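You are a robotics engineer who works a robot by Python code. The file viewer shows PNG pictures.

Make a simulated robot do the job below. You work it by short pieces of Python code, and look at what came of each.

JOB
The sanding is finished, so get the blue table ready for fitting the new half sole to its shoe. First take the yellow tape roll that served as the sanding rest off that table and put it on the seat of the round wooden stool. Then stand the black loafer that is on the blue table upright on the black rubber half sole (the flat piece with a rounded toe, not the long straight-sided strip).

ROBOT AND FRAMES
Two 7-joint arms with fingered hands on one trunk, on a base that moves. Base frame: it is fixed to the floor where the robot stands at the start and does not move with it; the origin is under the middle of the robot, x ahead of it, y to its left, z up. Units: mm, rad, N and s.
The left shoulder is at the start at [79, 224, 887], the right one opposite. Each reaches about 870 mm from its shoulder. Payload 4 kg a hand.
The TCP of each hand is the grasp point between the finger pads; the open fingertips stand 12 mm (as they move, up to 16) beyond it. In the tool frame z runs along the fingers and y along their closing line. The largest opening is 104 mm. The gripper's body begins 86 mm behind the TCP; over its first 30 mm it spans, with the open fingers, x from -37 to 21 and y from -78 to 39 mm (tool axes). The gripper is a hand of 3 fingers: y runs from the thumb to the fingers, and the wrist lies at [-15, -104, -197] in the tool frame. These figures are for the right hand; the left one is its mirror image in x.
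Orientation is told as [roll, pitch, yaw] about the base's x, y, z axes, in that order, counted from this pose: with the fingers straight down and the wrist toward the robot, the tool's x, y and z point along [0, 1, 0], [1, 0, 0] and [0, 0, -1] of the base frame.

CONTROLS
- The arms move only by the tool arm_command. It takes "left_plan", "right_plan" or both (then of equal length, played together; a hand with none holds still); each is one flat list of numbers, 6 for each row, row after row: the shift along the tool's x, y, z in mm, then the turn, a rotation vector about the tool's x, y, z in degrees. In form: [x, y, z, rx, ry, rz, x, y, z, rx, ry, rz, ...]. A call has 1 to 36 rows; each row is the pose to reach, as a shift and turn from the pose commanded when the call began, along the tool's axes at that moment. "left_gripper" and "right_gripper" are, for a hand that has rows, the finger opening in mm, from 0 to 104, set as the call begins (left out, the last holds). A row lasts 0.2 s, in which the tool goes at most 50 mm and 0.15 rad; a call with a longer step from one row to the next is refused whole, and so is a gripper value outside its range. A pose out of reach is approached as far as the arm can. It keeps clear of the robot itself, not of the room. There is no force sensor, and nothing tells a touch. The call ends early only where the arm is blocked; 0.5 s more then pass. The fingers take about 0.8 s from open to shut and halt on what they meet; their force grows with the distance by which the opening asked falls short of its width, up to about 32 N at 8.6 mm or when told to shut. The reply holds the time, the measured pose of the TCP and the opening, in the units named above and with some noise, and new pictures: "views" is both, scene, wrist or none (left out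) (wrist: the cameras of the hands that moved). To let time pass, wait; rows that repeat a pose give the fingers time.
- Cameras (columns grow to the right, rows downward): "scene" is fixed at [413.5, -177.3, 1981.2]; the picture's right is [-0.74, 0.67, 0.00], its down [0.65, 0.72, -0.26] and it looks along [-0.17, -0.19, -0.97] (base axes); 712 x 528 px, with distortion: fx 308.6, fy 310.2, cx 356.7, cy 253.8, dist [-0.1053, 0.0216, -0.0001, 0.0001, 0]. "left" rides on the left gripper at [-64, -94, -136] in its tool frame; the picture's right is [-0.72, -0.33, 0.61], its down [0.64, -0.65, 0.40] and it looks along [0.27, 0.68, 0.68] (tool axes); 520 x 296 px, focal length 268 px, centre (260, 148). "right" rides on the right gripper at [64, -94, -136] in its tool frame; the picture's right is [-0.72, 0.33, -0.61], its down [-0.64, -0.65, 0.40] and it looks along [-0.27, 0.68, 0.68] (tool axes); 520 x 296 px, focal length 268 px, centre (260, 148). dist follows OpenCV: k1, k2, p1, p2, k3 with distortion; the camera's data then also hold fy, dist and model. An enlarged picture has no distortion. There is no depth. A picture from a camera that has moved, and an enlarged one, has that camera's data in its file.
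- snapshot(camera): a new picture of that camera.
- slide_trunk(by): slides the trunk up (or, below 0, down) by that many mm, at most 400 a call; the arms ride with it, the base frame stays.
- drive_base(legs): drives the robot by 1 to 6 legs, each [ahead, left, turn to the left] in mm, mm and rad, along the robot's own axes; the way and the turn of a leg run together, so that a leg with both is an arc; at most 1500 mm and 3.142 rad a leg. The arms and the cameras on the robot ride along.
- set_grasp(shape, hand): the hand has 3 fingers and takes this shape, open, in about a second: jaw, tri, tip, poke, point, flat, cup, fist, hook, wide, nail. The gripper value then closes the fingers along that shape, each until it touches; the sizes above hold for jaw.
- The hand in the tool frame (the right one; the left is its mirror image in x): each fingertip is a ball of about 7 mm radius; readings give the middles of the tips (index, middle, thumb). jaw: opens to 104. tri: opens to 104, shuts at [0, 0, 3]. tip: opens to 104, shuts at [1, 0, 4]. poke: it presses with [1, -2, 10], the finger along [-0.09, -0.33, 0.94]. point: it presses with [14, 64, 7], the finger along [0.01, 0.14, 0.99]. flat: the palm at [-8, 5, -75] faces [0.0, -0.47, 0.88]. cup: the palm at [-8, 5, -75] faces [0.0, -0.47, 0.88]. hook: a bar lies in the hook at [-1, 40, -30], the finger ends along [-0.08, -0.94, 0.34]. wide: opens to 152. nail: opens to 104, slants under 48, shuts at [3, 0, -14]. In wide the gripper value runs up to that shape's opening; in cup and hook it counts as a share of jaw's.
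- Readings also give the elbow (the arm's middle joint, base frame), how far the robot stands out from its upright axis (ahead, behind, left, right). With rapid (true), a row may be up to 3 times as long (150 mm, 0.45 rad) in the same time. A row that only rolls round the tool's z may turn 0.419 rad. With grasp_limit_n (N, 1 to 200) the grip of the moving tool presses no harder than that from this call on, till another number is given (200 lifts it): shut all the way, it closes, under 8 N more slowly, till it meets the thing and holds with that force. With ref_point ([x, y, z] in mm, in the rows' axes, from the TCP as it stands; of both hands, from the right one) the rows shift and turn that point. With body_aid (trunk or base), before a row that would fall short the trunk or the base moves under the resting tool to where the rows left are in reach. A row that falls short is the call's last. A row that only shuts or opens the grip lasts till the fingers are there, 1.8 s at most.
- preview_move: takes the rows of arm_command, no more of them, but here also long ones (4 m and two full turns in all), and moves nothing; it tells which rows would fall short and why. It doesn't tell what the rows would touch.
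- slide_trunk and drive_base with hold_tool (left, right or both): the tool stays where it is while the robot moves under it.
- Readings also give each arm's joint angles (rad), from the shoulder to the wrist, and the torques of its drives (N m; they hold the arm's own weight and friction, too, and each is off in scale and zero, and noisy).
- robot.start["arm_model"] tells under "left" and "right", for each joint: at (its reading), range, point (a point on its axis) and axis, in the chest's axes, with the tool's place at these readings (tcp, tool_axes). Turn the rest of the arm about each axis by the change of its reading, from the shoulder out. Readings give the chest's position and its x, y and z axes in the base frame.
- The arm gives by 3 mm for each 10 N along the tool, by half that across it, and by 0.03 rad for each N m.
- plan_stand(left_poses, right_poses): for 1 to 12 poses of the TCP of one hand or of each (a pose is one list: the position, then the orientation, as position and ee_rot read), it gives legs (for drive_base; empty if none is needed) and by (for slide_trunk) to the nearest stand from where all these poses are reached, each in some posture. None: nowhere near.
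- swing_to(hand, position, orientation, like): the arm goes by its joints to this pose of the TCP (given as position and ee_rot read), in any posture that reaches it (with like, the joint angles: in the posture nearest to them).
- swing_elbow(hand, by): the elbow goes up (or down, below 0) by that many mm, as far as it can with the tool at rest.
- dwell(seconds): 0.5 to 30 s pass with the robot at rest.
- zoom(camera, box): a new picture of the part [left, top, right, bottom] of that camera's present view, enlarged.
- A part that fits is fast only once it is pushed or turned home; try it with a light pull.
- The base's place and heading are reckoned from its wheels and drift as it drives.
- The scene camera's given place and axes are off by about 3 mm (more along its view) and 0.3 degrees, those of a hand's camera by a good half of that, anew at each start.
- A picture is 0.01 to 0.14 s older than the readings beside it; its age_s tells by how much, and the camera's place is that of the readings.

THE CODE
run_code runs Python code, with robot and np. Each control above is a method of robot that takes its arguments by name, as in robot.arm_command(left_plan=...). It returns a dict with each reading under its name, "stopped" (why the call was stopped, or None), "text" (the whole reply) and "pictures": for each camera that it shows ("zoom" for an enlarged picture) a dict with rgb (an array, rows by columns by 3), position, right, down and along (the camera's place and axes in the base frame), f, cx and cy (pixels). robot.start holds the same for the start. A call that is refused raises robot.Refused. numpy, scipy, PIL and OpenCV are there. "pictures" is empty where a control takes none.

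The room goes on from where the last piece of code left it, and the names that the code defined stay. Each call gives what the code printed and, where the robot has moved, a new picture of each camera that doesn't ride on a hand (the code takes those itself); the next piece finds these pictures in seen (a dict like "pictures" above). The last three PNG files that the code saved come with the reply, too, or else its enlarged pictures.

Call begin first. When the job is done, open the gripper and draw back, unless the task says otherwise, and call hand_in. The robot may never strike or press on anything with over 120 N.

Request:
begin()

```text
The code runs in /workdir/runs/start0.
clock: 0.0
left_position: [477.1, 283.1, 754.9]
left_ee_rot: [-0.001, 0.001, 0.001]
left_finger_gap: 104.0
left_shape: jaw
left_fingertips: [[-5.4, 57.9, 3.8], [12.0, 58.4, 4.2], [0.0, -58.8, 2.8]]
left_joint angles: [0.45, 0.841, 0.113, 2.327, 0.874, -1.96, 0.609]
left_joint torques: [9.88, 8.7, 4.26, 1.39, -0.24, 0.55, 0.05]
left_elbow: [229.2, 454.0, 714.3]
right_position: [504.3, -210.9, 764.5]
right_ee_rot: [0.0, 0.002, 0.0]
right_finger_gap: 103.8
right_shape: jaw
right_fingertips: [[5.8, 58.5, 2.7], [-11.6, 58.9, 4.2], [0.6, -59.1, 1.4]]
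right_joint angles: [0.667, 0.763, -0.138, 2.274, 0.782, -2.009, 0.764]
right_joint torques: [11.79, 5.87, 5.29, 1.39, -0.35, 0.42, 0.14]
right_elbow: [283.4, -418.2, 731.3]
trunk travel left (down, up): [-300.0, 640.0]
robot x, y, heading: [-0.6, -2.2, -0.0]
stands out: [580.0, 326.0, 534.0, 495.0]
chest position: [2.0, 0.2, 885.4]
chest axes: [[1.0, 0.0, -0.0022], [0.0, 1.0, -0.0003], [0.0022, 0.0003, 1.0]]
at 0 s; pictures: scene
```

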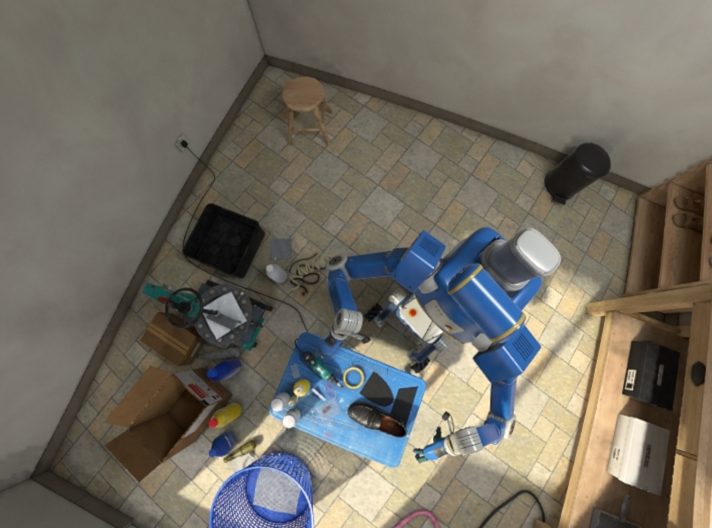

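```python
from PIL import Image
import json
print(robot.start.keys())
print(robot.start['text'])
print(robot.start['arm_model'])
def save(p,name,scale=1):
    im=Image.fromarray(p['rgb'])
    if scale!=1: im=im.resize((int(im.width*scale),int(im.height*scale)),Image.LANCZOS)
    im.save(name)
z=robot.zoom(camera='scene',box=[260,320,440,480])
print({k:v for k,v in z['pictures']['zoom'].items() if k!='rgb'}, z['pictures']['zoom']['rgb'].shape)
z0=z['pictures']['zoom']
save(z0,'z0.png')
l=robot.snapshot(camera='left'); r=robot.snapshot(camera='right')
save(l['pictures']['left'],'l.png',2); save(r['pictures']['right'],'r.png',2)
print({k:v for k,v in robot.start['pictures']['scene'].items() if k!='rgb'})
```

```text
dict_keys(['stopped', 'text', 'clock', 'left_position', 'left_ee_rot', 'left_finger_gap', 'left_shape', 'left_fingertips', 'left_joint angles', 'left_joint torques', 'left_elbow', 'right_position', 'right_ee_rot', 'right_finger_gap', 'right_shape', 'right_fingertips', 'right_joint angles', 'right_joint torques', 'right_elbow', 'trunk travel left (down, up)', 'robot x, y, heading', 'stands out', 'chest position', 'chest axes', 'pictures', 'arm_model'])
clock: 0.0
left_position: [477.1, 283.1, 754.9]
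left_ee_rot: [-0.001, 0.001, 0.001]
left_finger_gap: 104.0
left_shape: jaw
left_fingertips: [[-5.4, 57.9, 3.8], [12.0, 58.4, 4.2], [0.0, -58.8, 2.8]]
left_joint angles: [0.45, 0.841, 0.113, 2.327, 0.874, -1.96, 0.609]
left_joint torques: [9.88, 8.7, 4.26, 1.39, -0.24, 0.55, 0.05]
left_elbow: [229.2, 454.0, 714.3]
right_position: [504.3, -210.9, 764.5]
right_ee_rot: [0.0, 0.002, 0.0]
right_finger_gap: 103.8
right_shape: jaw
right_fingertips: [[5.8, 58.5, 2.7], [-11.6, 58.9, 4.2], [0.6, -59.1, 1.4]]
right_joint angles: [0.667, 0.763, -0.138, 2.274, 0.782, -2.009, 0.764]
right_joint torques: [11.79, 5.87, 5.29, 1.39, -0.35, 0.42, 0.14]
right_elbow: [283.4, -418.2, 731.3]
trunk travel left (down, up): [-300.0, 640.0]
robot x, y, heading: [-0.6, -2.2, -0.0]
stands out: [580.0, 326.0, 534.0, 495.0]
chest position: [2.0, 0.2, 885.4]
chest axes: [[1.0, 0.0, -0.0022], [0.0, 1.0, -0.0003], [0.0022, 0.0003, 1.0]]
{'left': {'at': [0.45047, 0.8409, 0.1138, 2.32583, 0.87441, -1.95931, 0.60999], 'range': [[-1.15192, 2.96706], [-0.40143, 2.56563], [-2.56563, 2.56563], [0.03491, 2.51327], [-2.86234, 2.86234], [-2.00713, 2.00713], [-3.00197, 3.00197]], 'point': [[68.0, 154.8, 1.1], [77.0, 224.2, 3.1], [113.0, 293.3, -53.0], [222.9, 453.1, -169.0], [287.4, 413.5, -93.8], [369.1, 298.1, 71.6], [402.3, 298.1, 27.8]], 'axis': [[0.0007, -0.9553, -0.2958], [0.8993, -0.1288, 0.4179], [-0.3746, -0.7201, 0.5841], [0.3263, -0.692, -0.6439], [-0.3754, 0.5303, -0.7602], [-0.4562, -0.8196, -0.3465], [-0.6045, -0.0003, 0.7966]], 'slides': [False, False, False, False, False, False, False], 'tcp': [474.2, 283.0, -125.3], 'tool_axes': [[-0.0001, 1.0, 0.0002], [1.0, 0.0001, 0.0034], [0.0034, 0.0002, -1.0]]}, 'right': {'at': [0.66689, 0.76219, -0.13788, 2.27364, 0.78226, -2.00975, 0.76445], 'range': [[-1.15192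, 2.96706], [-0.40143, 2.56563], [-2.56563, 2.56563], [0.03491, 2.51327], [-2.86234, 2.86234], [-2.00713, 2.00713], [-3.00197, 3.00197]], 'point': [[68.0, -155.2, 1.0], [80.8, -223.9, 5.2], [134.1, -284.8, -46.5], [282.8, -418.2, -152.1], [338.3, -363.0, -79.5], [395.6, -226.7, 80.1], [428.8, -226.7, 36.3]], 'axis': [[-0.0007, -0.9554, 0.2953], [-0.7844, -0.1826, -0.5928], [0.5549, -0.6337, -0.539], [-0.1668, -0.7195, 0.6742], [0.2633, 0.6265, 0.7336], [0.5515, -0.7217, 0.4183], [0.6046, 0.0004, -0.7965]], 'slides': [False, False, False, False, False, False, False], 'tcp': [500.7, -211.5, -116.8], 'tool_axes': [[-0.0003, 1.0, 0.0002], [1.0, 0.0003, 0.0035], [0.0035, 0.0002, -1.0]]}}
{'position': array([ 413.5, -177.3, 1981.2]), 'right': array([-0.7422,  0.6701,  0.    ]), 'down': array([ 0.648 ,  0.7177, -0.255 ]), 'along': array([-0.1709, -0.1893, -0.9669]), 'f': 930.0, 'cx': 377.9, 'cy': -199.6, 'age_s': 0.022} (526, 712, 3)
{'position': array([ 413.5, -177.3, 1981.2]), 'right': array([-0.7422,  0.6701,  0.    ]), 'down': array([ 0.648 ,  0.7177, -0.255 ]), 'along': array([-0.1709, -0.1893, -0.9669]), 'f': 308.6, 'cx': 356.7, 'cy': 253.8, 'fy': 310.2, 'dist': array([-1.053e-01,  2.160e-02, -1.000e-04,  1.000e-04,  0.000e+00]), 'model': 'radial', 'age_s': 0.022}
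at 0 s; pictures: z0.png, l.png, r.png
```

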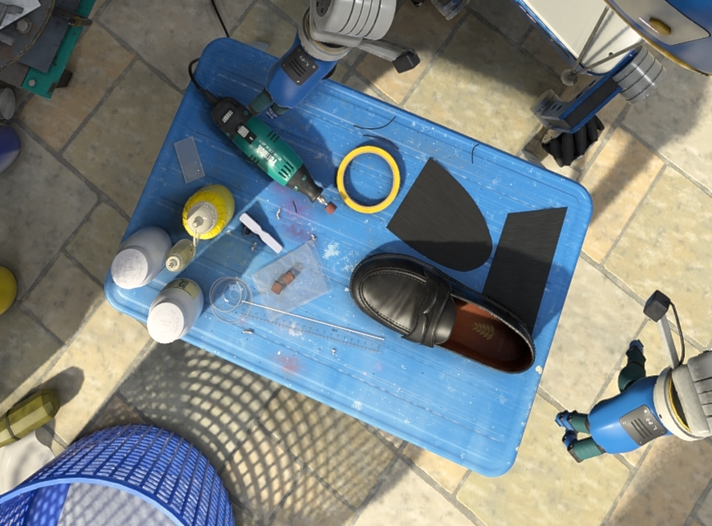

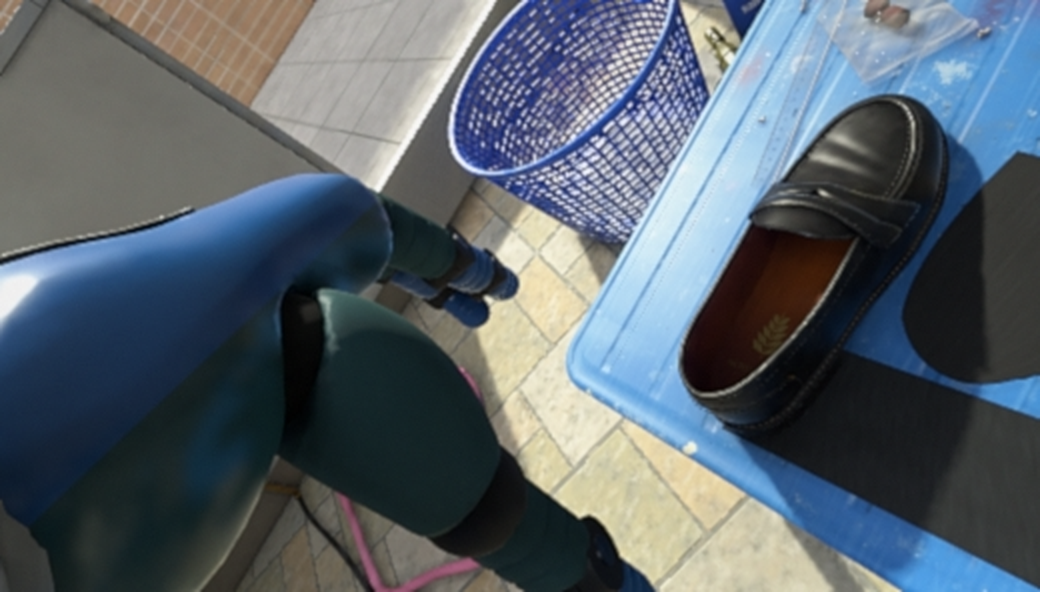

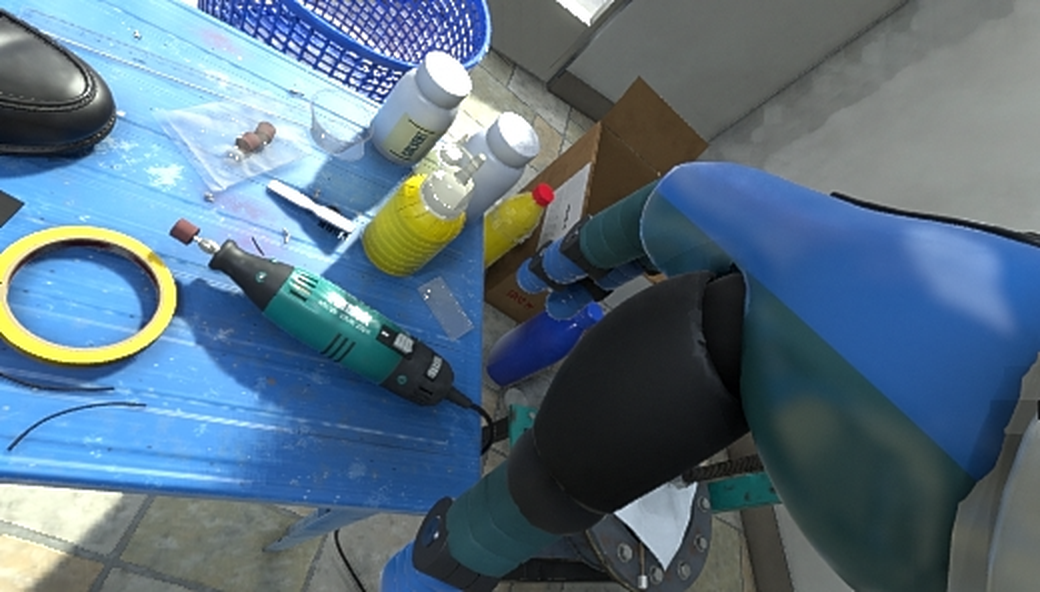

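```python
import cv2
from scipy.spatial.transform import Rotation as Rot
np.set_printoptions(precision=1,suppress=True)
def ray(p,u,v):
    fy=p.get('fy',p['f'])
    if 'dist' in p and p['dist'] is not None:
        K=np.array([[p['f'],0,p['cx']],[0,fy,p['cy']],[0,0,1.]])
        xy=cv2.undistortPointsIter(np.array([[[u,v]]],float),K,np.array(p['dist'],float),None,None,(3,100,1e-9))[0,0]
    else: xy=np.array([(u-p['cx'])/p['f'],(v-p['cy'])/fy])
    d=np.array(p['right'])*xy[0]+np.array(p['down'])*xy[1]+np.array(p['along'])
    return np.array(p['position'],float),d/np.linalg.norm(d)
def onz(p,u,v,z):
    o,d=ray(p,u,v); return o+d*(z-o[2])/d[2]
def proj(p,X):
    X=np.array(X,float)-p['position']
    x,y,z=X@p['right'],X@p['down'],X@p['along']
    x/=z;y/=z
    if 'dist' in p and p['dist'] is not None:
        k1,k2,p1,p2,k3=p['dist']; r2=x*x+y*y; k=1+k1*r2+k2*r2*r2+k3*r2**3
        x,y=x*k+2*p1*x*y+p2*(r2+2*x*x), y*k+p1*(r2+2*y*y)+2*p2*x*y
    return np.array([p['cx']+p['f']*x,p['cy']+p.get('fy',p['f'])*y])
def tri(*obs):
    A=np.zeros((3,3));b=np.zeros(3);rs=[]
    for p,u,v in obs:
        o,d=ray(p,u,v);M=np.eye(3)-np.outer(d,d);A+=M;b+=M@o;rs.append((o,M))
    X=np.linalg.solve(A,b)
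    return X,[round(float(np.linalg.norm(M@(X-o))),1) for o,M in rs]
L0=l['pictures']['left'];R0=r['pictures']['right'];S0=robot.start['pictures']['scene']
print({k:v for k,v in L0.items() if k!='rgb'})
print({k:v for k,v in R0.items() if k!='rgb'})
z1=robot.zoom(camera='scene',box=[330,355,430,445])['pictures']['zoom'];save(z1,'z1.png')
z2=robot.zoom(camera='scene',box=[250,60,370,160])['pictures']['zoom'];save(z2,'z2.png')
z3=robot.zoom(camera='scene',box=[150,140,480,400])['pictures']['zoom'];save(z3,'z3.png')
print('sander tip',tri((z0,331,208),(R0,185/2,231/2)))
print('sole corner',tri((z0,387,226),(R0,23/2,204/2),(L0,1020/2,153/2)))
print('white spot',tri((z0,332,250),(R0,163/2,175/2),(L0,953/2,71/2)))
print('bag dot',tri((z0,312,238),(R0,210/2,197/2),(L0,984/2,32/2)))
```

```text
{'position': array([383.9, 219.7, 891.3]), 'right': array([-0.3, -0.7, -0.6]), 'down': array([-0.7,  0.6, -0.4]), 'along': array([ 0.7,  0.3, -0.7]), 'f': 268.2, 'cx': 260.0, 'cy': 148.0, 'age_s': 0.023}
{'position': array([ 410. , -147.3,  900.6]), 'right': array([ 0.3, -0.7,  0.6]), 'down': array([-0.7, -0.6, -0.4]), 'along': array([ 0.7, -0.3, -0.7]), 'f': 268.2, 'cx': 260.0, 'cy': 148.0, 'age_s': 0.044}
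sander tip (array([615.7, -53.1, 529. ]), [1.2, 1.2])
sole corner (array([574.8,  23.3, 501.6]), [1.7, 2.8, 2.7])
white spot (array([655.3,  -6.6, 501. ]), [2.0, 2.3, 2.3])
bag dot (array([665.4, -38.7, 501.2]), [2.5, 2.5, 3.2])
at 0 s; pictures: z1.png, z2.png, z3.png
```

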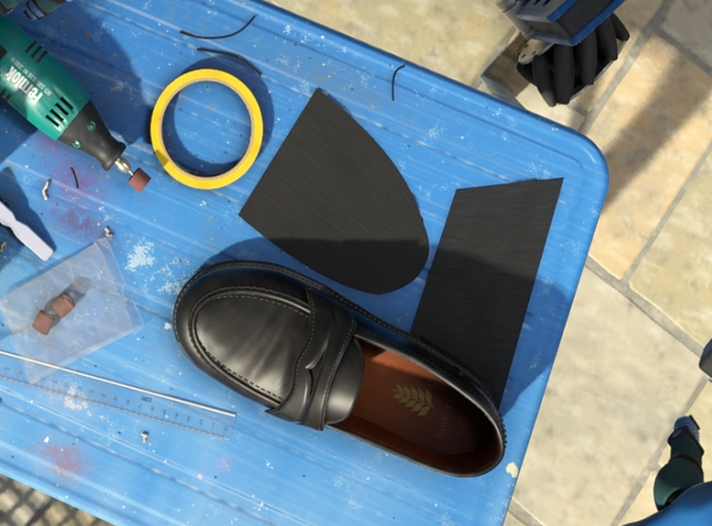

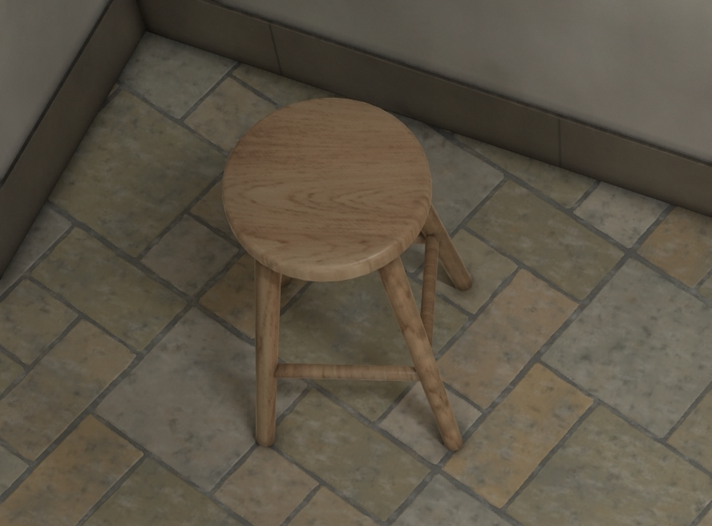

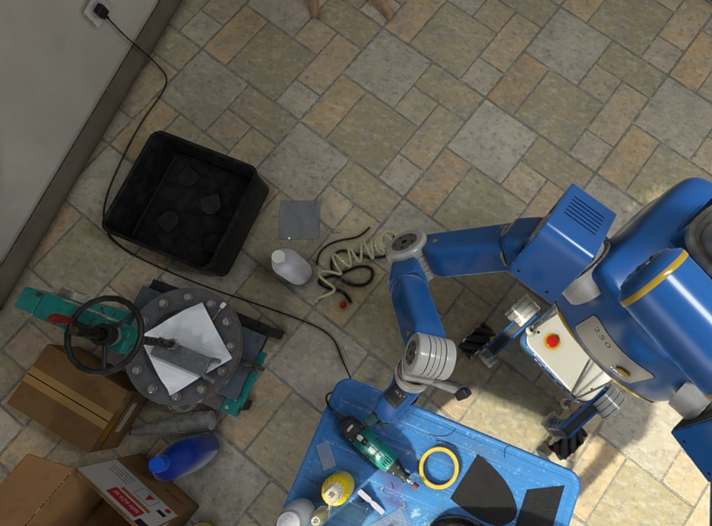

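```python
def ortho(p,z,x0,x1,y0,y1,s=2.0):
    # image: up = +x, left = +y
    H=int((x1-x0)*s);W=int((y1-y0)*s)
    xs=x1-(np.arange(H)+.5)/s; ys=y1-(np.arange(W)+.5)/s
    X,Y=np.meshgrid(xs,ys,indexing='ij')
    P=np.stack([X,Y,np.full_like(X,z)],-1)-p['position']
    x,y,zz=P@p['right'],P@p['down'],P@p['along']
    bad=zz<1
    x=x/zz;y=y/zz
    if 'dist' in p and p['dist'] is not None:
        k1,k2,p1,p2,k3=p['dist']; r2=x*x+y*y; k=1+k1*r2+k2*r2*r2+k3*r2**3
        x,y=x*k+2*p1*x*y+p2*(r2+2*x*x), y*k+p1*(r2+2*y*y)+2*p2*x*y
    u=p['cx']+p['f']*x; v=p['cy']+p.get('fy',p['f'])*y
    u[bad]=-10
    im=cv2.remap(np.ascontiguousarray(p['rgb']),u.astype(np.float32),v.astype(np.float32),cv2.INTER_CUBIC)
    return im
def grid(im,x0,x1,y0,y1,s,step=50):
    im=im.copy()
    ov=im.copy()
    for x in np.arange(np.ceil(x0/step)*step,x1,step):
        v=int((x1-x)*s); cv2.line(ov,(0,v),(im.shape[1],v),(255,255,255),1)
    for y in np.arange(np.ceil(y0/step)*step,y1,step):
        u=int((y1-y)*s); cv2.line(ov,(u,0),(u,im.shape[0]),(255,255,255),1)
    im=cv2.addWeighted(im,.7,ov,.3,0)
    for x in np.arange(np.ceil(x0/step)*step,x1,step):
        v=int((x1-x)*s); cv2.putText(im,str(int(x)),(2,v-2),0,.4,(255,255,0),1)
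    for y in np.arange(np.ceil(y0/step)*step,y1,step):
        u=int((y1-y)*s); cv2.putText(im,str(int(y)),(u+2,12),0,.4,(255,255,0),1)
    return im
def osave(p,z,box,s,name,step=50):
    im=grid(ortho(p,z,*box,s),*box,s,step);Image.fromarray(im).save(name);return im
osave(z0,500,(350,900,-350,350),1.4,'o1.png')
osave(S0,0,(-1400,1300,-1900,900),0.35,'o2.png',200)
for n,(u,v) in dict(f1=(265,443),f2=(454,447),f3=(465,287)).items(): print(n,onz(z2,u,v,0))
for zz in (400,450,500,550): print(zz,onz(z2,327,182,zz), np.linalg.norm(onz(z2,223,185,zz)-onz(z2,432,185,zz)))
for zz in (510,520): print(zz,onz(z1,206,130,zz),np.linalg.norm(onz(z1,150,130,zz)-onz(z1,263,130,zz)))
print(tri((z1,206,130),(R0,82/2,293/2)))
```

```text
f1 [ -131.5 -1529.      0. ]
f2 [ -340.9 -1330.6     0. ]
f3 [ -541.3 -1537.      0. ]
400 [ -321.  -1501.4   400. ] 267.96345935929537
450 [ -297.8 -1459.5   450. ] 259.4900385599248
500 [ -274.5 -1417.6   500. ] 251.0166177605541
550 [ -251.3 -1375.8   550. ] 242.54319696118378
510 [553.2 -44.6 510. ] 93.13686675072657
520 [552.2 -45.6 520. ] 92.50379941283423
(array([551.5, -42.2, 510.1]), [3.0, 3.0])
at 0 s; pictures: o1.png, o2.png
```

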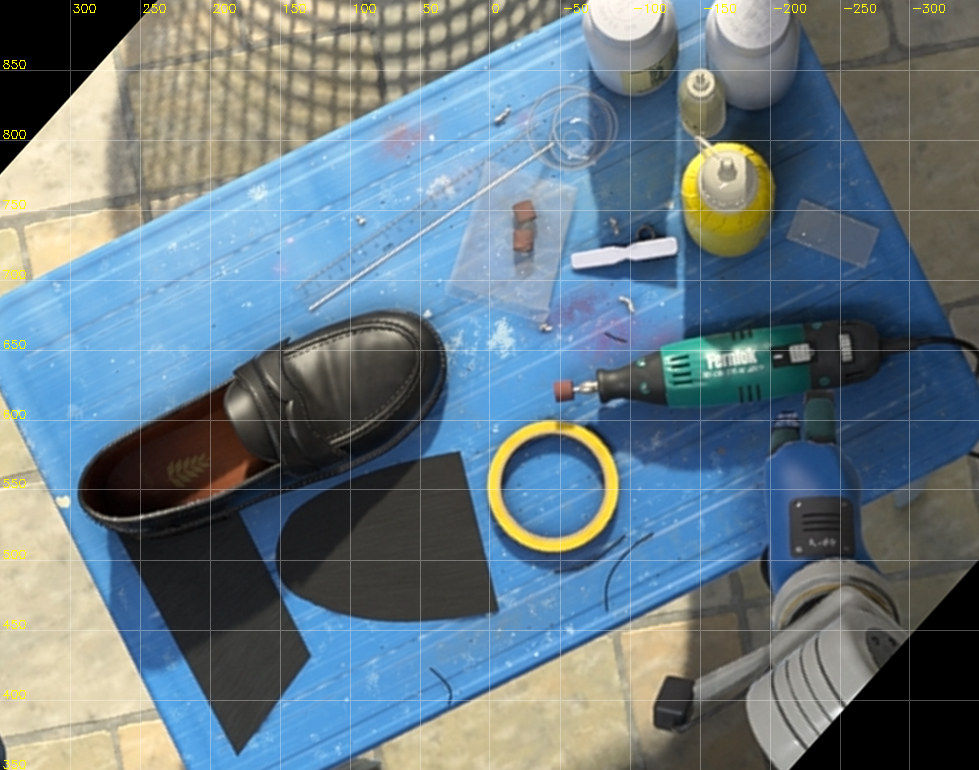

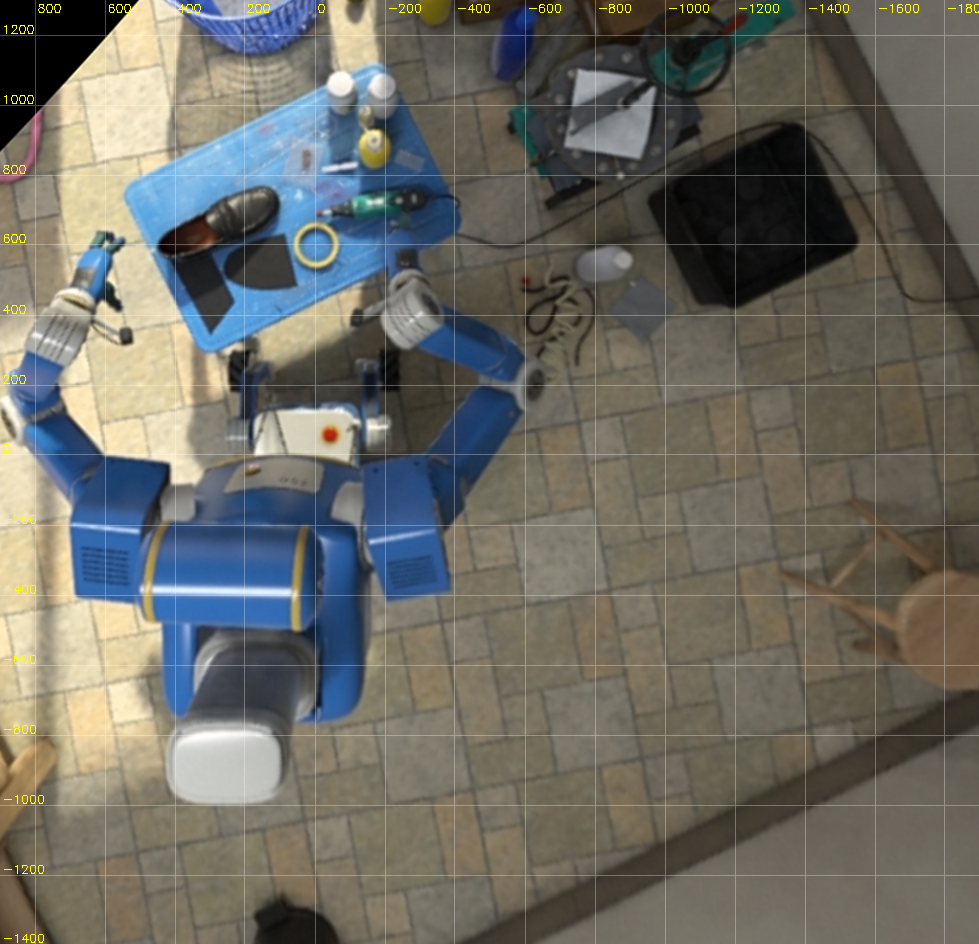

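```python
RZ0=np.array([[0,1,0],[1,0,0],[0,0,-1.]]).T
def Rof(rpy): return Rot.from_euler('xyz',rpy).as_matrix()@RZ0
def rpyof(R): return Rot.from_matrix(R@RZ0.T).as_euler('xyz')
ST=dict(robot.start)
def upd(r):
    for k,v in r.items():
        if k not in('pictures',): ST[k]=v
    if r.get('stopped'): print('STOPPED:',r['stopped'])
    return r
def pose(h): return np.array(ST[h+'_position'],float),Rof(ST[h+'_ee_rot'])
def rows_to(h,wps,step=40,astep=0.12):
    p0,R0_=pose(h); rows=[]; pa,Ra=p0,R0_
    for pb,Rb in wps:
        pb=np.array(pb,float)
        rv=Rot.from_matrix(Ra.T@Rb).as_rotvec()
        n=max(1,int(np.ceil(max(np.linalg.norm(pb-pa)/step,np.linalg.norm(rv)/astep))))
        for i in range(1,n+1):
            p=pa+(pb-pa)*i/n; R=Ra@Rot.from_rotvec(rv*i/n).as_matrix()
            rows.append(list(R0_.T@(p-p0))+list(np.degrees(Rot.from_matrix(R0_.T@R).as_rotvec())))
        pa,Ra=pb,Rb
    return rows
def flat(rows): return [float(x) for r in rows for x in r]
def show(h):
    print(h,'pos',ST[h+'_position'],'rot',ST[h+'_ee_rot'],'gap',ST[h+'_finger_gap'],'q',ST[h+'_joint angles'],'elbow',ST[h+'_elbow'])
def move(h,pos,rpy=None,grip=None,step=40,astep=0.12,views='none',hold=0,**kw):
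    R=pose(h)[1] if rpy is None else Rof(rpy)
    rows=rows_to(h,[(pos,R)],step,astep)
    rows+= [rows[-1]]*hold
    assert len(rows)<=36,len(rows)
    a={h+'_plan':flat(rows),'views':views}
    if grip is not None: a[h+'_gripper']=grip
    r=upd(robot.arm_command(**a,**kw)); show(h); return r
def prev(h,wps):
    rows=rows_to(h,[(p,Rof(r)) for p,r in wps],1e4,0.7)
    r=robot.preview_move(**{h+'_plan':flat(rows)}); return r['text']
def snap(c,name=None,scale=2):
    r=robot.snapshot(camera=c); p=r['pictures'][c]
    if name: save(p,name,scale)
    return p
def zoom(c,box,name=None):
    p=robot.zoom(camera=c,box=list(box))['pictures']['zoom']
    if name: save(p,name)
    return p
print(prev('right',[((500,-80,680),(0,0,0)),((552,-44,600),(0,0,0)),((552,-44,510),(0,0,0))]))
r=move('right',(500,-80,660),(0,0,0))
print(r['text'])
R1=snap('right','r.png')
```

```text
every row is in reach
right fingertips at the last pose, as now bent (base frame): [[609.0, -38.0, 508.0], [610.0, -55.0, 507.0], [492.0, -44.0, 509.0]]
right pos [499.7, -81.5, 660.5] rot [-0.002, 0.002, 0.0] gap 103.8 q [0.78, 0.681, -0.723, 2.232, 0.55, -1.833, 1.152] elbow [316.1, -382.1, 726.5]
clock: 2.2
left_position: [477.2, 283.6, 755.1]
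left_ee_rot: [-0.003, 0.001, 0.001]
left_finger_gap: 104.0
left_shape: jaw
left_fingertips: [[-5.4, 57.9, 3.8], [12.0, 58.4, 4.2], [0.0, -58.8, 2.8]]
left_joint angles: [0.452, 0.841, 0.113, 2.325, 0.876, -1.96, 0.609]
left_joint torques: [9.89, 8.08, 4.32, 1.49, -0.29, 0.56, 0.04]
left_elbow: [225.9, 453.8, 714.8]
right_position: [499.7, -81.5, 660.5]
right_ee_rot: [-0.002, 0.002, 0.0]
right_finger_gap: 103.8
right_shape: jaw
right_fingertips: [[5.8, 58.5, 2.7], [-11.6, 58.9, 4.2], [0.6, -59.1, 1.4]]
right_joint angles: [0.78, 0.681, -0.723, 2.232, 0.55, -1.833, 1.152]
right_joint torques: [13.1, 3.44, 6.57, 2.54, -0.43, 0.18, 0.09]
right_elbow: [316.1, -382.1, 726.5]
right joints allow a turn about the tool's z of: [1.571, -4.189]
trunk travel left (down, up): [-300.0, 640.0]
robot x, y, heading: [-0.6, -2.2, -0.0]
stands out: [575.0, 326.0, 534.0, 454.0]
chest position: [2.0, 0.5, 885.4]
chest axes: [[1.0, 0.0, -0.0023], [0.0, 1.0, -0.0006], [0.0023, 0.0006, 1.0]]
at 2 s; pictures: scene, r.png
```

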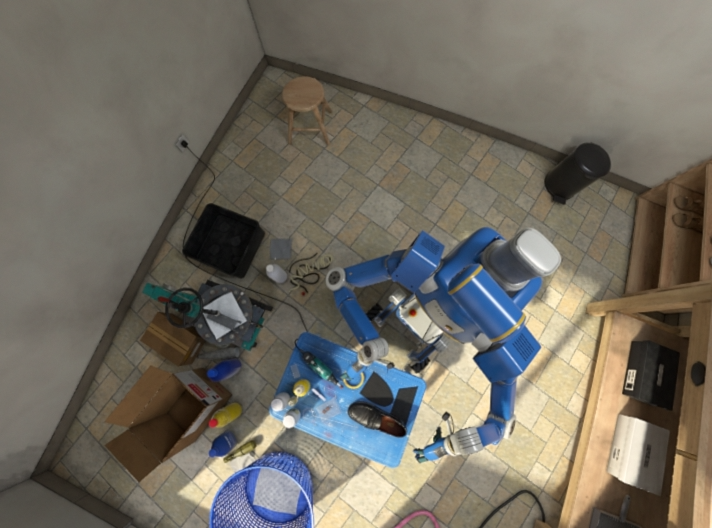

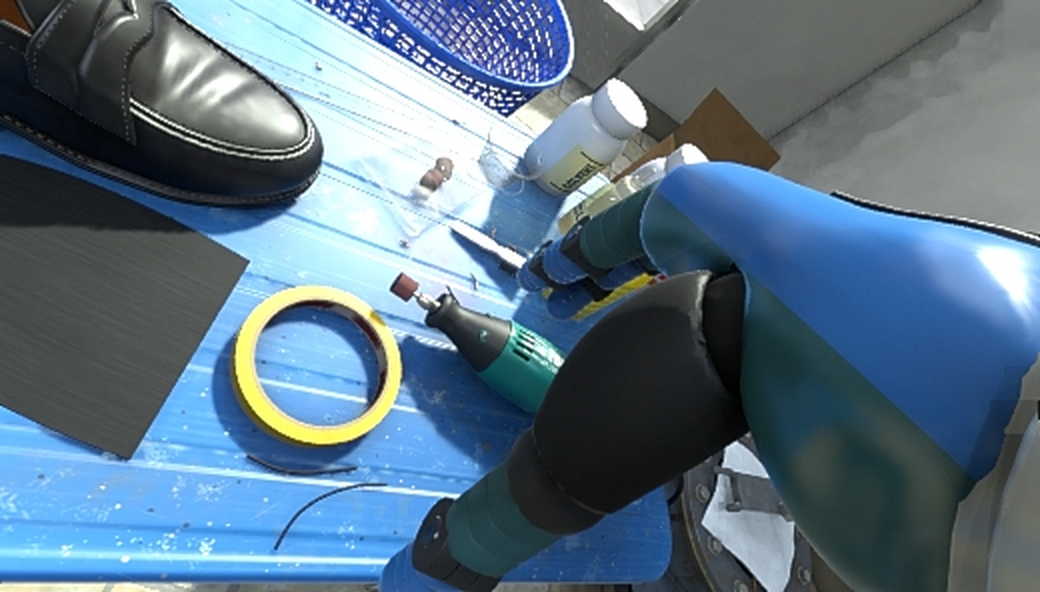

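```python
from scipy.optimize import least_squares
Z4=zoom('right',(100,125,220,245),'z1.png')
def yellow_contours(p,box):
    hsv=cv2.cvtColor(p['rgb'],cv2.COLOR_RGB2HSV)
    m=((hsv[...,0]>15)&(hsv[...,0]<38)&(hsv[...,1]>70)&(hsv[...,2]>150)).astype(np.uint8)
    mm=np.zeros_like(m);mm[box[1]:box[3],box[0]:box[2]]=1;m*=mm
    cs,h=cv2.findContours(m,cv2.RETR_CCOMP,cv2.CHAIN_APPROX_NONE)
    cs=sorted(cs,key=lambda c:-cv2.contourArea(c))[:2]
    return [c[:,0,:].astype(float) for c in cs]
def fitc(P):
    A=np.c_[2*P[:,:2],np.ones(len(P))];s=np.linalg.lstsq(A,(P[:,:2]**2).sum(1),rcond=None)[0]
    r=np.sqrt(s[2]+s[0]**2+s[1]**2);return s[:2],r,np.std(np.linalg.norm(P[:,:2]-s[:2],axis=1))
for nm,p,box in (('z1',z1,(140,60,275,200)),('R0',R0,(0,105,95,190)),('R1',R1,(110,135,210,230)),('Z4',Z4,(0,0,700,700))):
    cs=yellow_contours(p,box)
    for zz in (505,512,520):
        print(nm,zz,[fitc(np.array([onz(p,u,v,zz) for u,v in c[::3]])) for c in cs])
print('sole corner',tri((R1,249/2,261/2),(R0,23/2,204/2),(L0,1020/2,153/2)))
print('bag dot',tri((R1,405/2,243/2),(R0,210/2,197/2),(L0,984/2,32/2)))
osave(R1,500,(430,700,-200,200),2.4,'o1.png')
```

```text
z1 505 [(array([552.4, -45.2]), np.float64(46.02807724725255), np.float64(0.27861889193474476)), (array([552.3, -45.2]), np.float64(38.09344561030485), np.float64(0.2712433973801497))]
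z1 512 [(array([551.7, -45.8]), np.float64(45.80981648263151), np.float64(0.2772977076483542)), (array([551.6, -45.9]), np.float64(37.9128101142558), np.float64(0.2699571869874956))]
z1 520 [(array([551. , -46.5]), np.float64(45.560375608779395), np.float64(0.2757877827496225)), (array([550.9, -46.6]), np.float64(37.70636954734007), np.float64(0.2684872322530295))]
R0 505 [(array([555.1, -40.7]), np.float64(45.575787966560895), np.float64(1.5135216674210166)), (array([554.6, -39.5]), np.float64(39.41986813890642), np.float64(0.44209359264619214))]
R0 512 [(array([552.5, -42.6]), np.float64(44.76934075784398), np.float64(1.4867404447939874)), (array([552. , -41.4]), np.float64(38.722347721889975), np.float64(0.43427090521325284))]
R0 520 [(array([549.6, -44.8]), np.float64(43.84768680502849), np.float64(1.4561333332199602)), (array([549.1, -43.6]), np.float64(37.92518153101167), np.float64(0.42533069100414866))]
R1 505 [(array([553.8, -42.8]), np.float64(43.28211788528875), np.float64(3.1844207568785508))]
R1 512 [(array([550.2, -42.2]), np.float64(42.24842690883547), np.float64(3.10836840171676))]
R1 520 [(array([546.2, -41.5]), np.float64(41.0670657928914), np.float64(3.021451424389002))]
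Z4 505 [(array([554.1, -43.3]), np.float64(46.766413716998834), np.float64(0.25174681102320273)), (array([554.8, -43.3]), np.float64(39.10040746567435), np.float64(0.23023400533877855))]
Z4 512 [(array([550.5, -42.7]), np.float64(45.649508578765925), np.float64(0.245734434096723)), (array([551.2, -42.7]), np.float64(38.16658674831384), np.float64(0.22473541087484514))]
Z4 520 [(array([546.4, -42. ]), np.float64(44.373045563626896), np.float64(0.23886314618074236)), (array([547.1, -41.9]), np.float64(37.09936307133018), np.float64(0.2184513029160505))]
sole corner (array([574.5,  24.4, 503.3]), [1.2, 2.0, 3.2])
bag dot (array([662.1, -37.2, 504.5]), [0.6, 2.1, 2.3])
at 2 s; pictures: z1.png, o1.png
```

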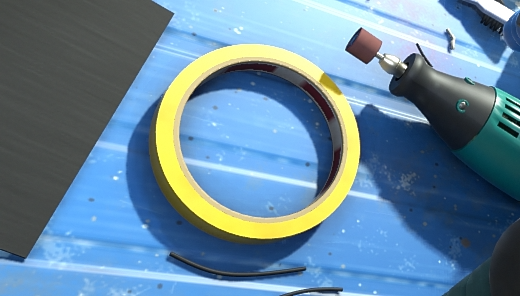

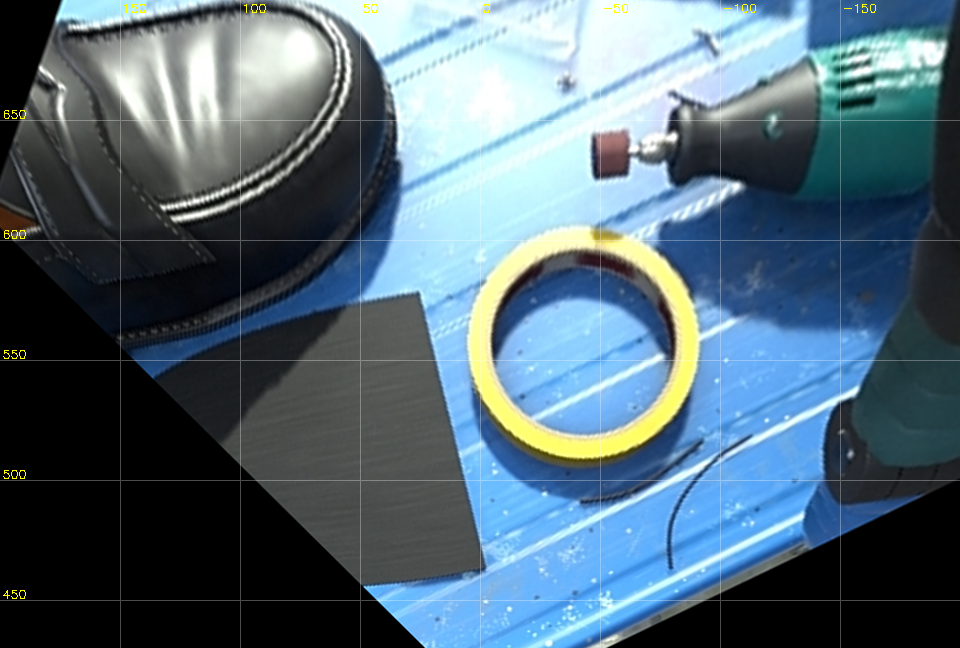

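```python
for g in (60,40,30,20,8,34):
    r=upd(robot.arm_command(right_plan=[0]*6*2,right_gripper=g))
    print(g,r['right_finger_gap'],r['right_fingertips'])
C=np.array([551,-43.]);a=np.radians(35)
G=C+41.8*np.array([np.cos(a),np.sin(a)]);print(G)
print(prev('right',[((*G,600),(0,0,a)),((*G,514),(0,0,a))]))
```

```text
60 58.5 [[5.5, 36.5, 4.5], [-11.1, 36.2, 3.1], [0.1, -37.1, 2.4]]
40 40.7 [[5.7, 26.2, 4.3], [-10.5, 28.3, 3.7], [0.5, -27.0, 2.9]]
30 29.8 [[6.6, 22.4, 3.3], [-11.1, 21.2, 4.2], [0.2, -22.3, 3.0]]
20 17.0 [[5.6, 15.8, 4.6], [-10.7, 15.4, 3.8], [0.1, -15.6, 2.8]]
8 7.1 [[6.7, 10.7, 4.9], [-11.3, 11.6, 4.3], [-0.3, -12.2, 3.0]]
34 32.1 [[6.2, 23.8, 4.5], [-11.0, 25.0, 4.3], [0.3, -25.1, 3.4]]
[585.2 -19. ]
every row is in reach
right fingertips at the last pose, as now bent (base frame): [[601.0, 1.0, 511.0], [611.0, -13.0, 511.0], [565.0, -32.0, 512.0]]
at 10 s; pictures: scene
```

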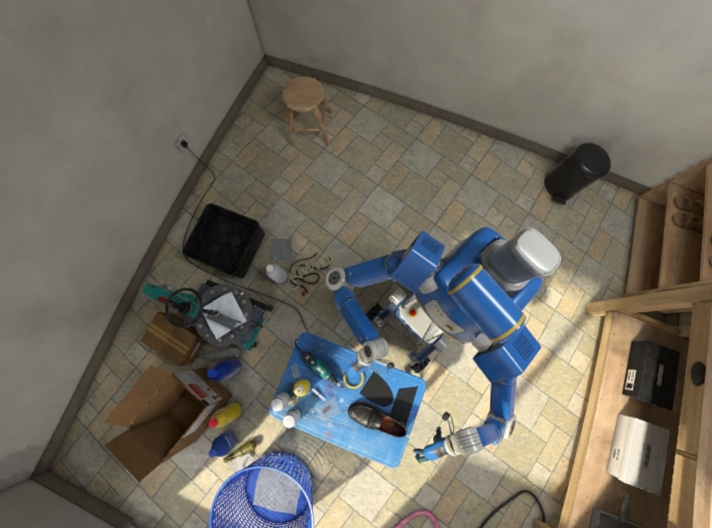

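```python
r=move('right',(*G,600),(0,0,a))
r=move('right',(*G,545),(0,0,a),step=20)
R2=snap('right','r.png')
Z5=zoom('right',(140,120,340,280),'z1.png')
print(proj(R2,(551,-43,512)))
```

```text
right pos [584.9, -18.6, 602.5] rot [0.001, 0.001, 0.614] gap 32.1 q [0.862, 0.627, -0.822, 1.78, 0.792, -1.236, 0.48] elbow [334.6, -356.7, 738.3]
right pos [585.0, -20.1, 542.8] rot [0.0, -0.001, 0.611] gap 32.1 q [0.784, 0.595, -0.869, 1.709, 0.714, -1.124, 0.456] elbow [318.2, -352.3, 710.9]
[196.2 266.2]
at 12 s; pictures: scene, r.png, z1.png
```

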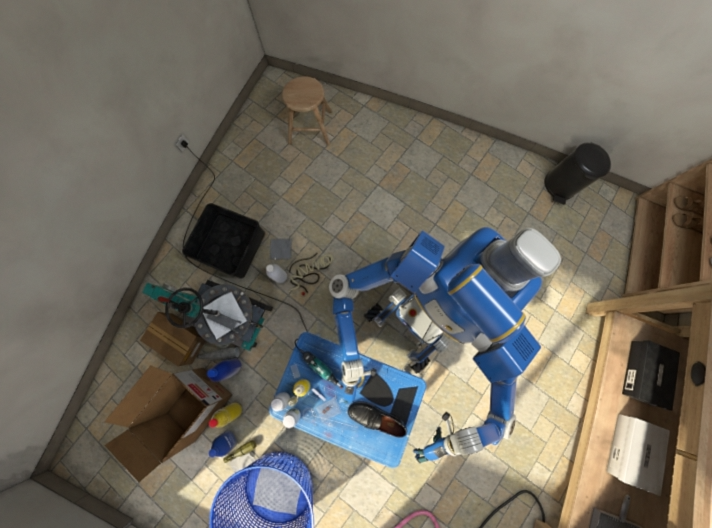

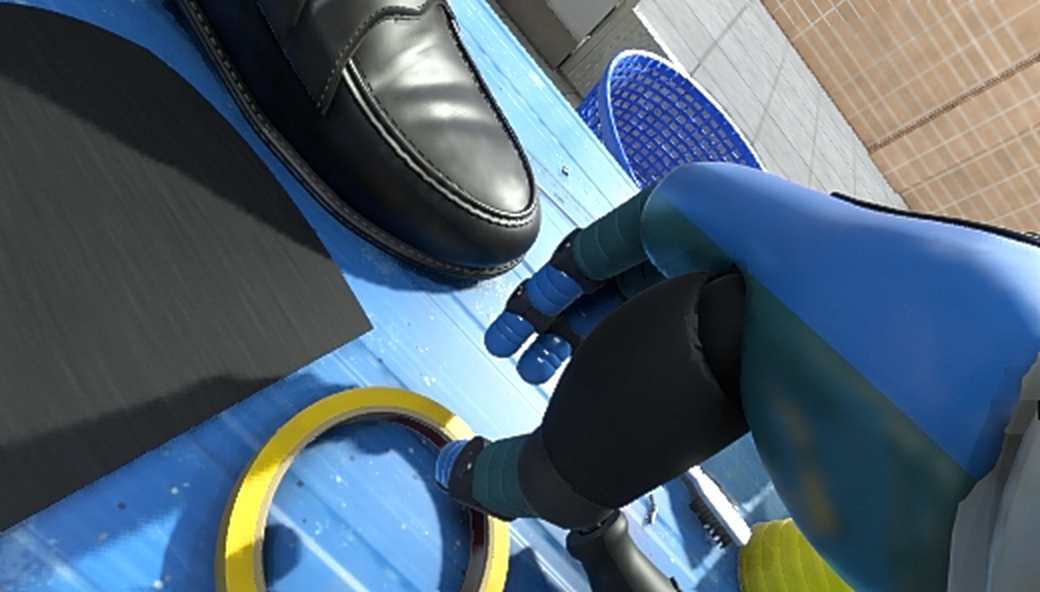

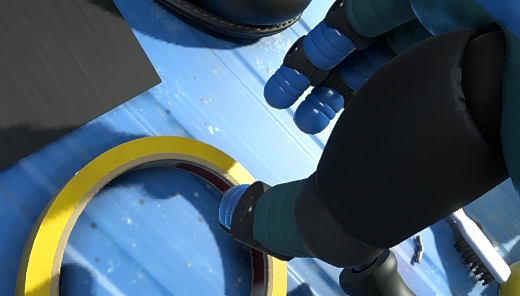

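```python
print('sole corner',tri((R2,372/2,328/2),(R1,249/2,261/2),(R0,23/2,204/2)))
print('sole corner',tri((R2,372/2,328/2),(R1,249/2,261/2),(R0,23/2,204/2),(L0,1020/2,153/2)))
pts=[(218,560),(228,505),(256,455),(300,409),(340,391),(380,387),(420,396),(455,417),(509,560)]
for zz in (508,512,516):
    print(zz,fitc(np.array([onz(R2,u/2,v/2,zz) for u,v in pts])))
print('white dot',tri((R2,566/2,171/2),(R1,319/2,66/2),(R0,137/2,35/2)))
osave(R2,512,(480,680,-130,130),3.5,'o1.png',20)
```

```text
sole corner (array([577. ,  25.2, 501.5]), [0.5, 0.3, 0.4])
sole corner (array([574.5,  24.5, 503.7]), [0.6, 1.0, 1.8, 3.4])
508 (array([551.3, -43.4]), np.float64(48.12867066310052), np.float64(0.26208084953106325))
512 (array([549.4, -42.9]), np.float64(47.007443623775245), np.float64(0.25597529683378073))
516 (array([547.5, -42.4]), np.float64(45.88621658445211), np.float64(0.24986974413646468))
white dot (array([743.7,  94.8, 501.1]), [0.5, 0.6, 0.5])
at 12 s; pictures: o1.png
```

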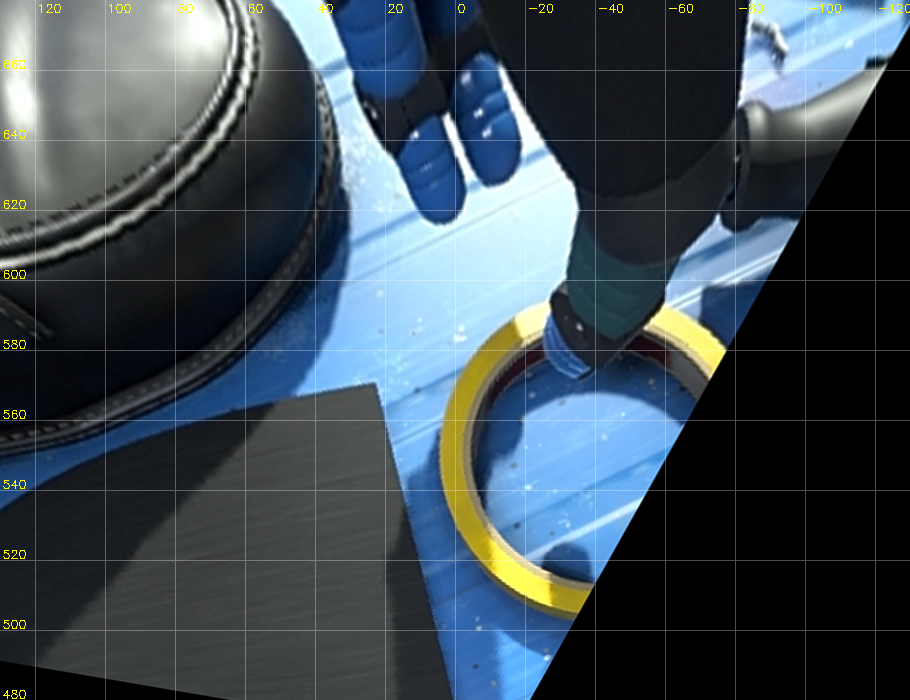

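```python
C=np.array([550,-43.]);G=C+41.8*np.array([np.cos(a),np.sin(a)])
r=move('right',(*G,522),(0,0,a),step=10)
r=move('right',(*G,513),(0,0,a),step=5)
print(r['right_joint torques'])
snap('right','r.png')
```

```text
right pos [584.4, -18.0, 522.8] rot [0.002, -0.003, 0.611] gap 32.1 q [0.761, 0.574, -0.887, 1.676, 0.684, -1.087, 0.45] elbow [313.3, -349.1, 704.4]
right pos [584.7, -20.0, 512.4] rot [0.001, 0.0, 0.612] gap 31.9 q [0.747, 0.572, -0.894, 1.66, 0.675, -1.065, 0.443] elbow [313.7, -348.5, 700.8]
[14.07, 2.29, 6.7, 3.78, -0.22, 0.59, 0.15]
at 14 s; pictures: scene, r.png
```

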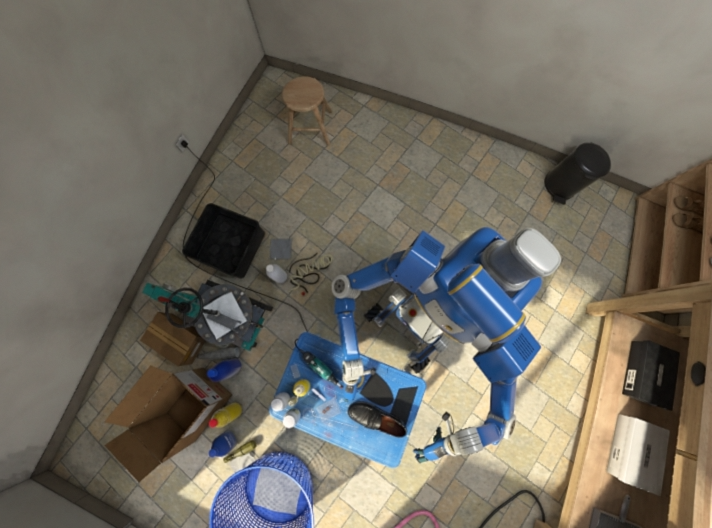

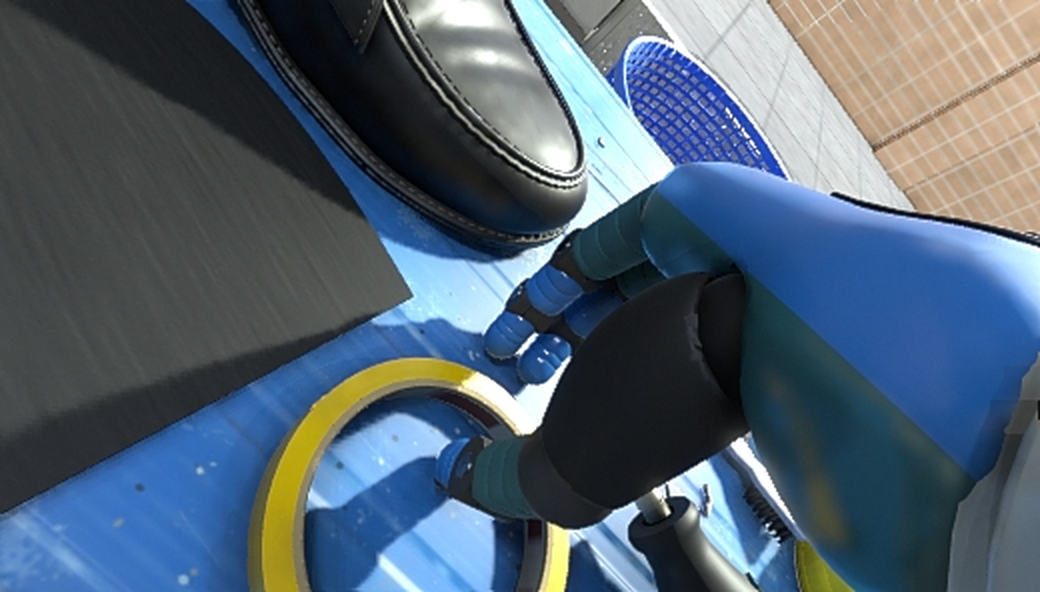

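```python
r=upd(robot.arm_command(right_plan=[0]*6*3,right_gripper=0,grasp_limit_n=12));show('right');print(r['right_fingertips'])
snap('right','r0.png')
p,_=pose('right')
r=move('right',p+[0,0,30],None,step=8)
print(r['right_fingertips'])
R3=snap('right','r.png')
```

```text
right pos [585.5, -19.7, 514.0] rot [0.003, -0.002, 0.608] gap 0.0 q [0.749, 0.571, -0.894, 1.66, 0.674, -1.065, 0.443] elbow [313.7, -348.5, 700.8]
[[6.4, 7.3, 5.0], [-10.3, 6.6, 4.7], [-0.4, -12.9, 4.4]]
right pos [585.3, -18.9, 542.7] rot [0.003, 0.0, 0.608] gap 1.9 q [0.78, 0.588, -0.867, 1.707, 0.707, -1.127, 0.456] elbow [320.0, -351.3, 711.0]
[[6.0, 7.3, 4.3], [-12.0, 6.8, 4.0], [0.5, -11.3, 2.7]]
at 17 s; pictures: scene, r0.png, r.png
```

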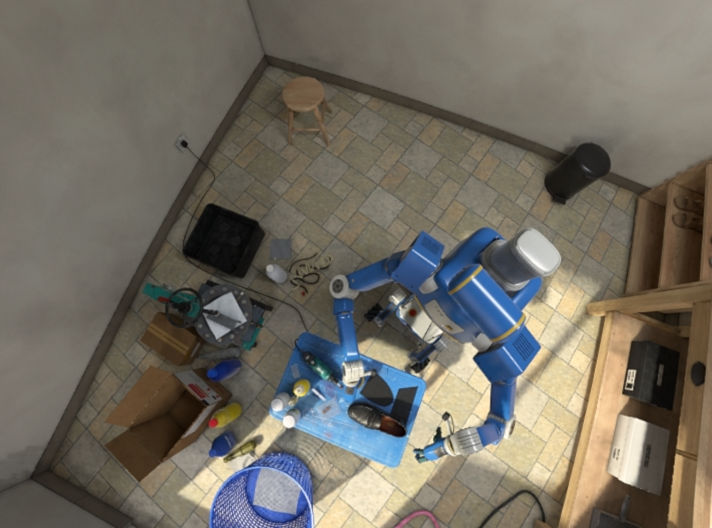

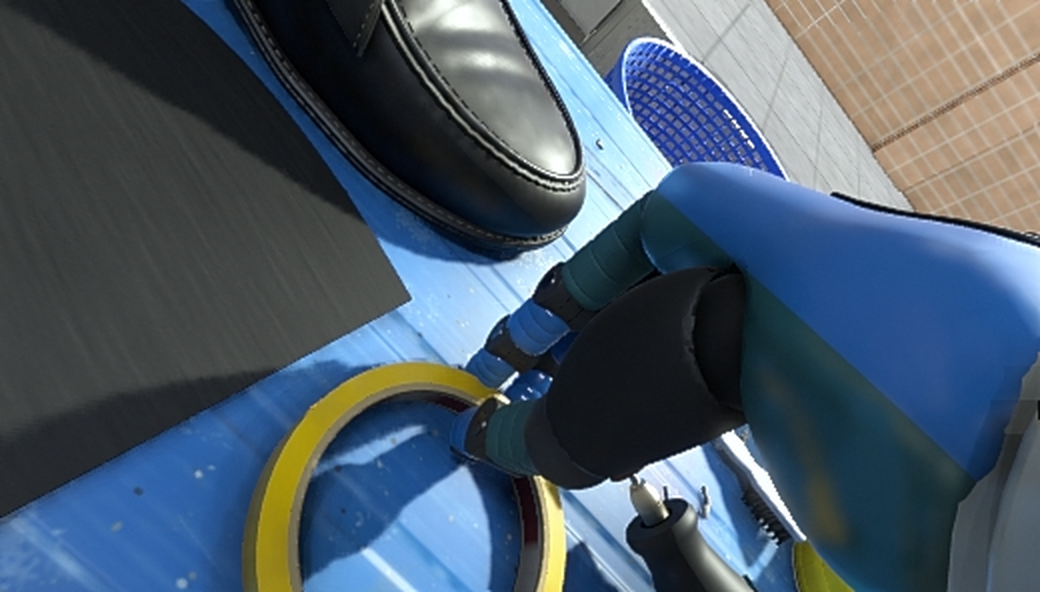

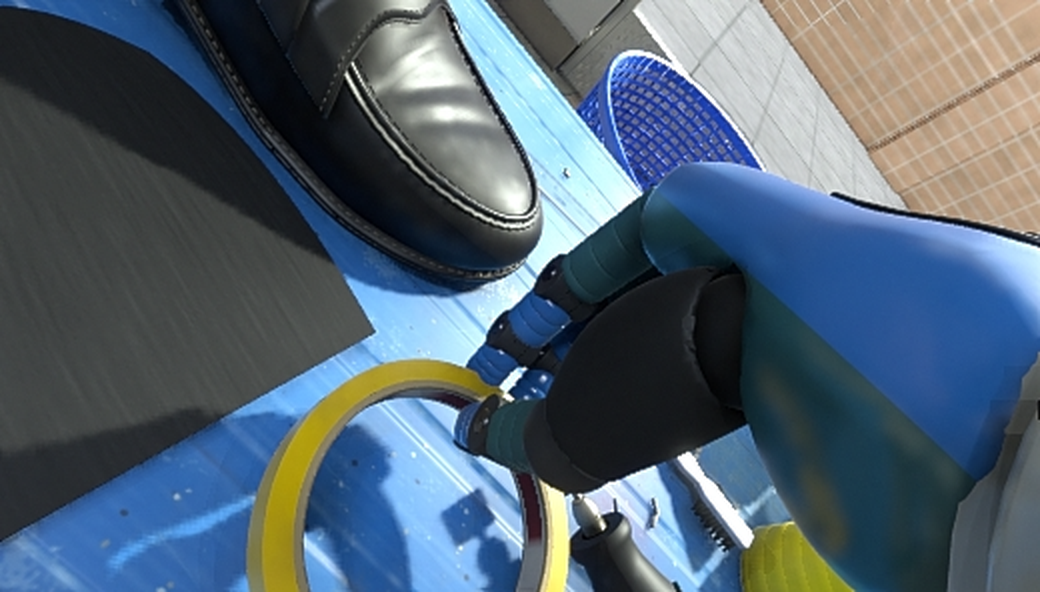

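```python
r=move('right',(585,-19,640),None,step=20)
r=move('right',(500,-150,720),(0,0,0.5),step=25)
R4=snap('right','r.png')
S1=snap('scene')
for zz in (0,800,900): print('bench corner',zz,onz(S1,590,308,zz))
print('trash',onz(S1,556,200,0))
print('wall',onz(S1,268,64,0),onz(S1,420,112,0),onz(S1,540,155,0))
print('table corner',onz(z0,592,195,500),onz(z0,215,38,500))
zoom('scene',(340,200,640,470),'z1.png');
```

```text
right pos [584.2, -16.2, 640.1] rot [0.003, -0.002, 0.608] gap 1.9 q [0.913, 0.634, -0.784, 1.813, 0.838, -1.307, 0.496] elbow [344.5, -355.7, 753.6]
right pos [500.0, -153.1, 720.5] rot [-0.009, -0.004, 0.502] gap 1.9 q [0.724, 1.052, -0.461, 2.253, 1.089, -1.449, 0.588] elbow [263.3, -471.3, 797.1]
bench corner 0 [-852.4  768.6    0. ]
bench corner 800 [-341.2  386.6  800. ]
bench corner 900 [-277.3  338.9  900. ]
trash [-1289.6   111.1     0. ]
wall [ -482.3 -2280.4    -0. ] [-1063.  -1077.8     0. ] [-1496.6  -203.1     0. ]
table corner [321.4 194.  500. ] [ 592.4 -354.3  500. ]
at 20 s; pictures: scene, r.png, z1.png
```

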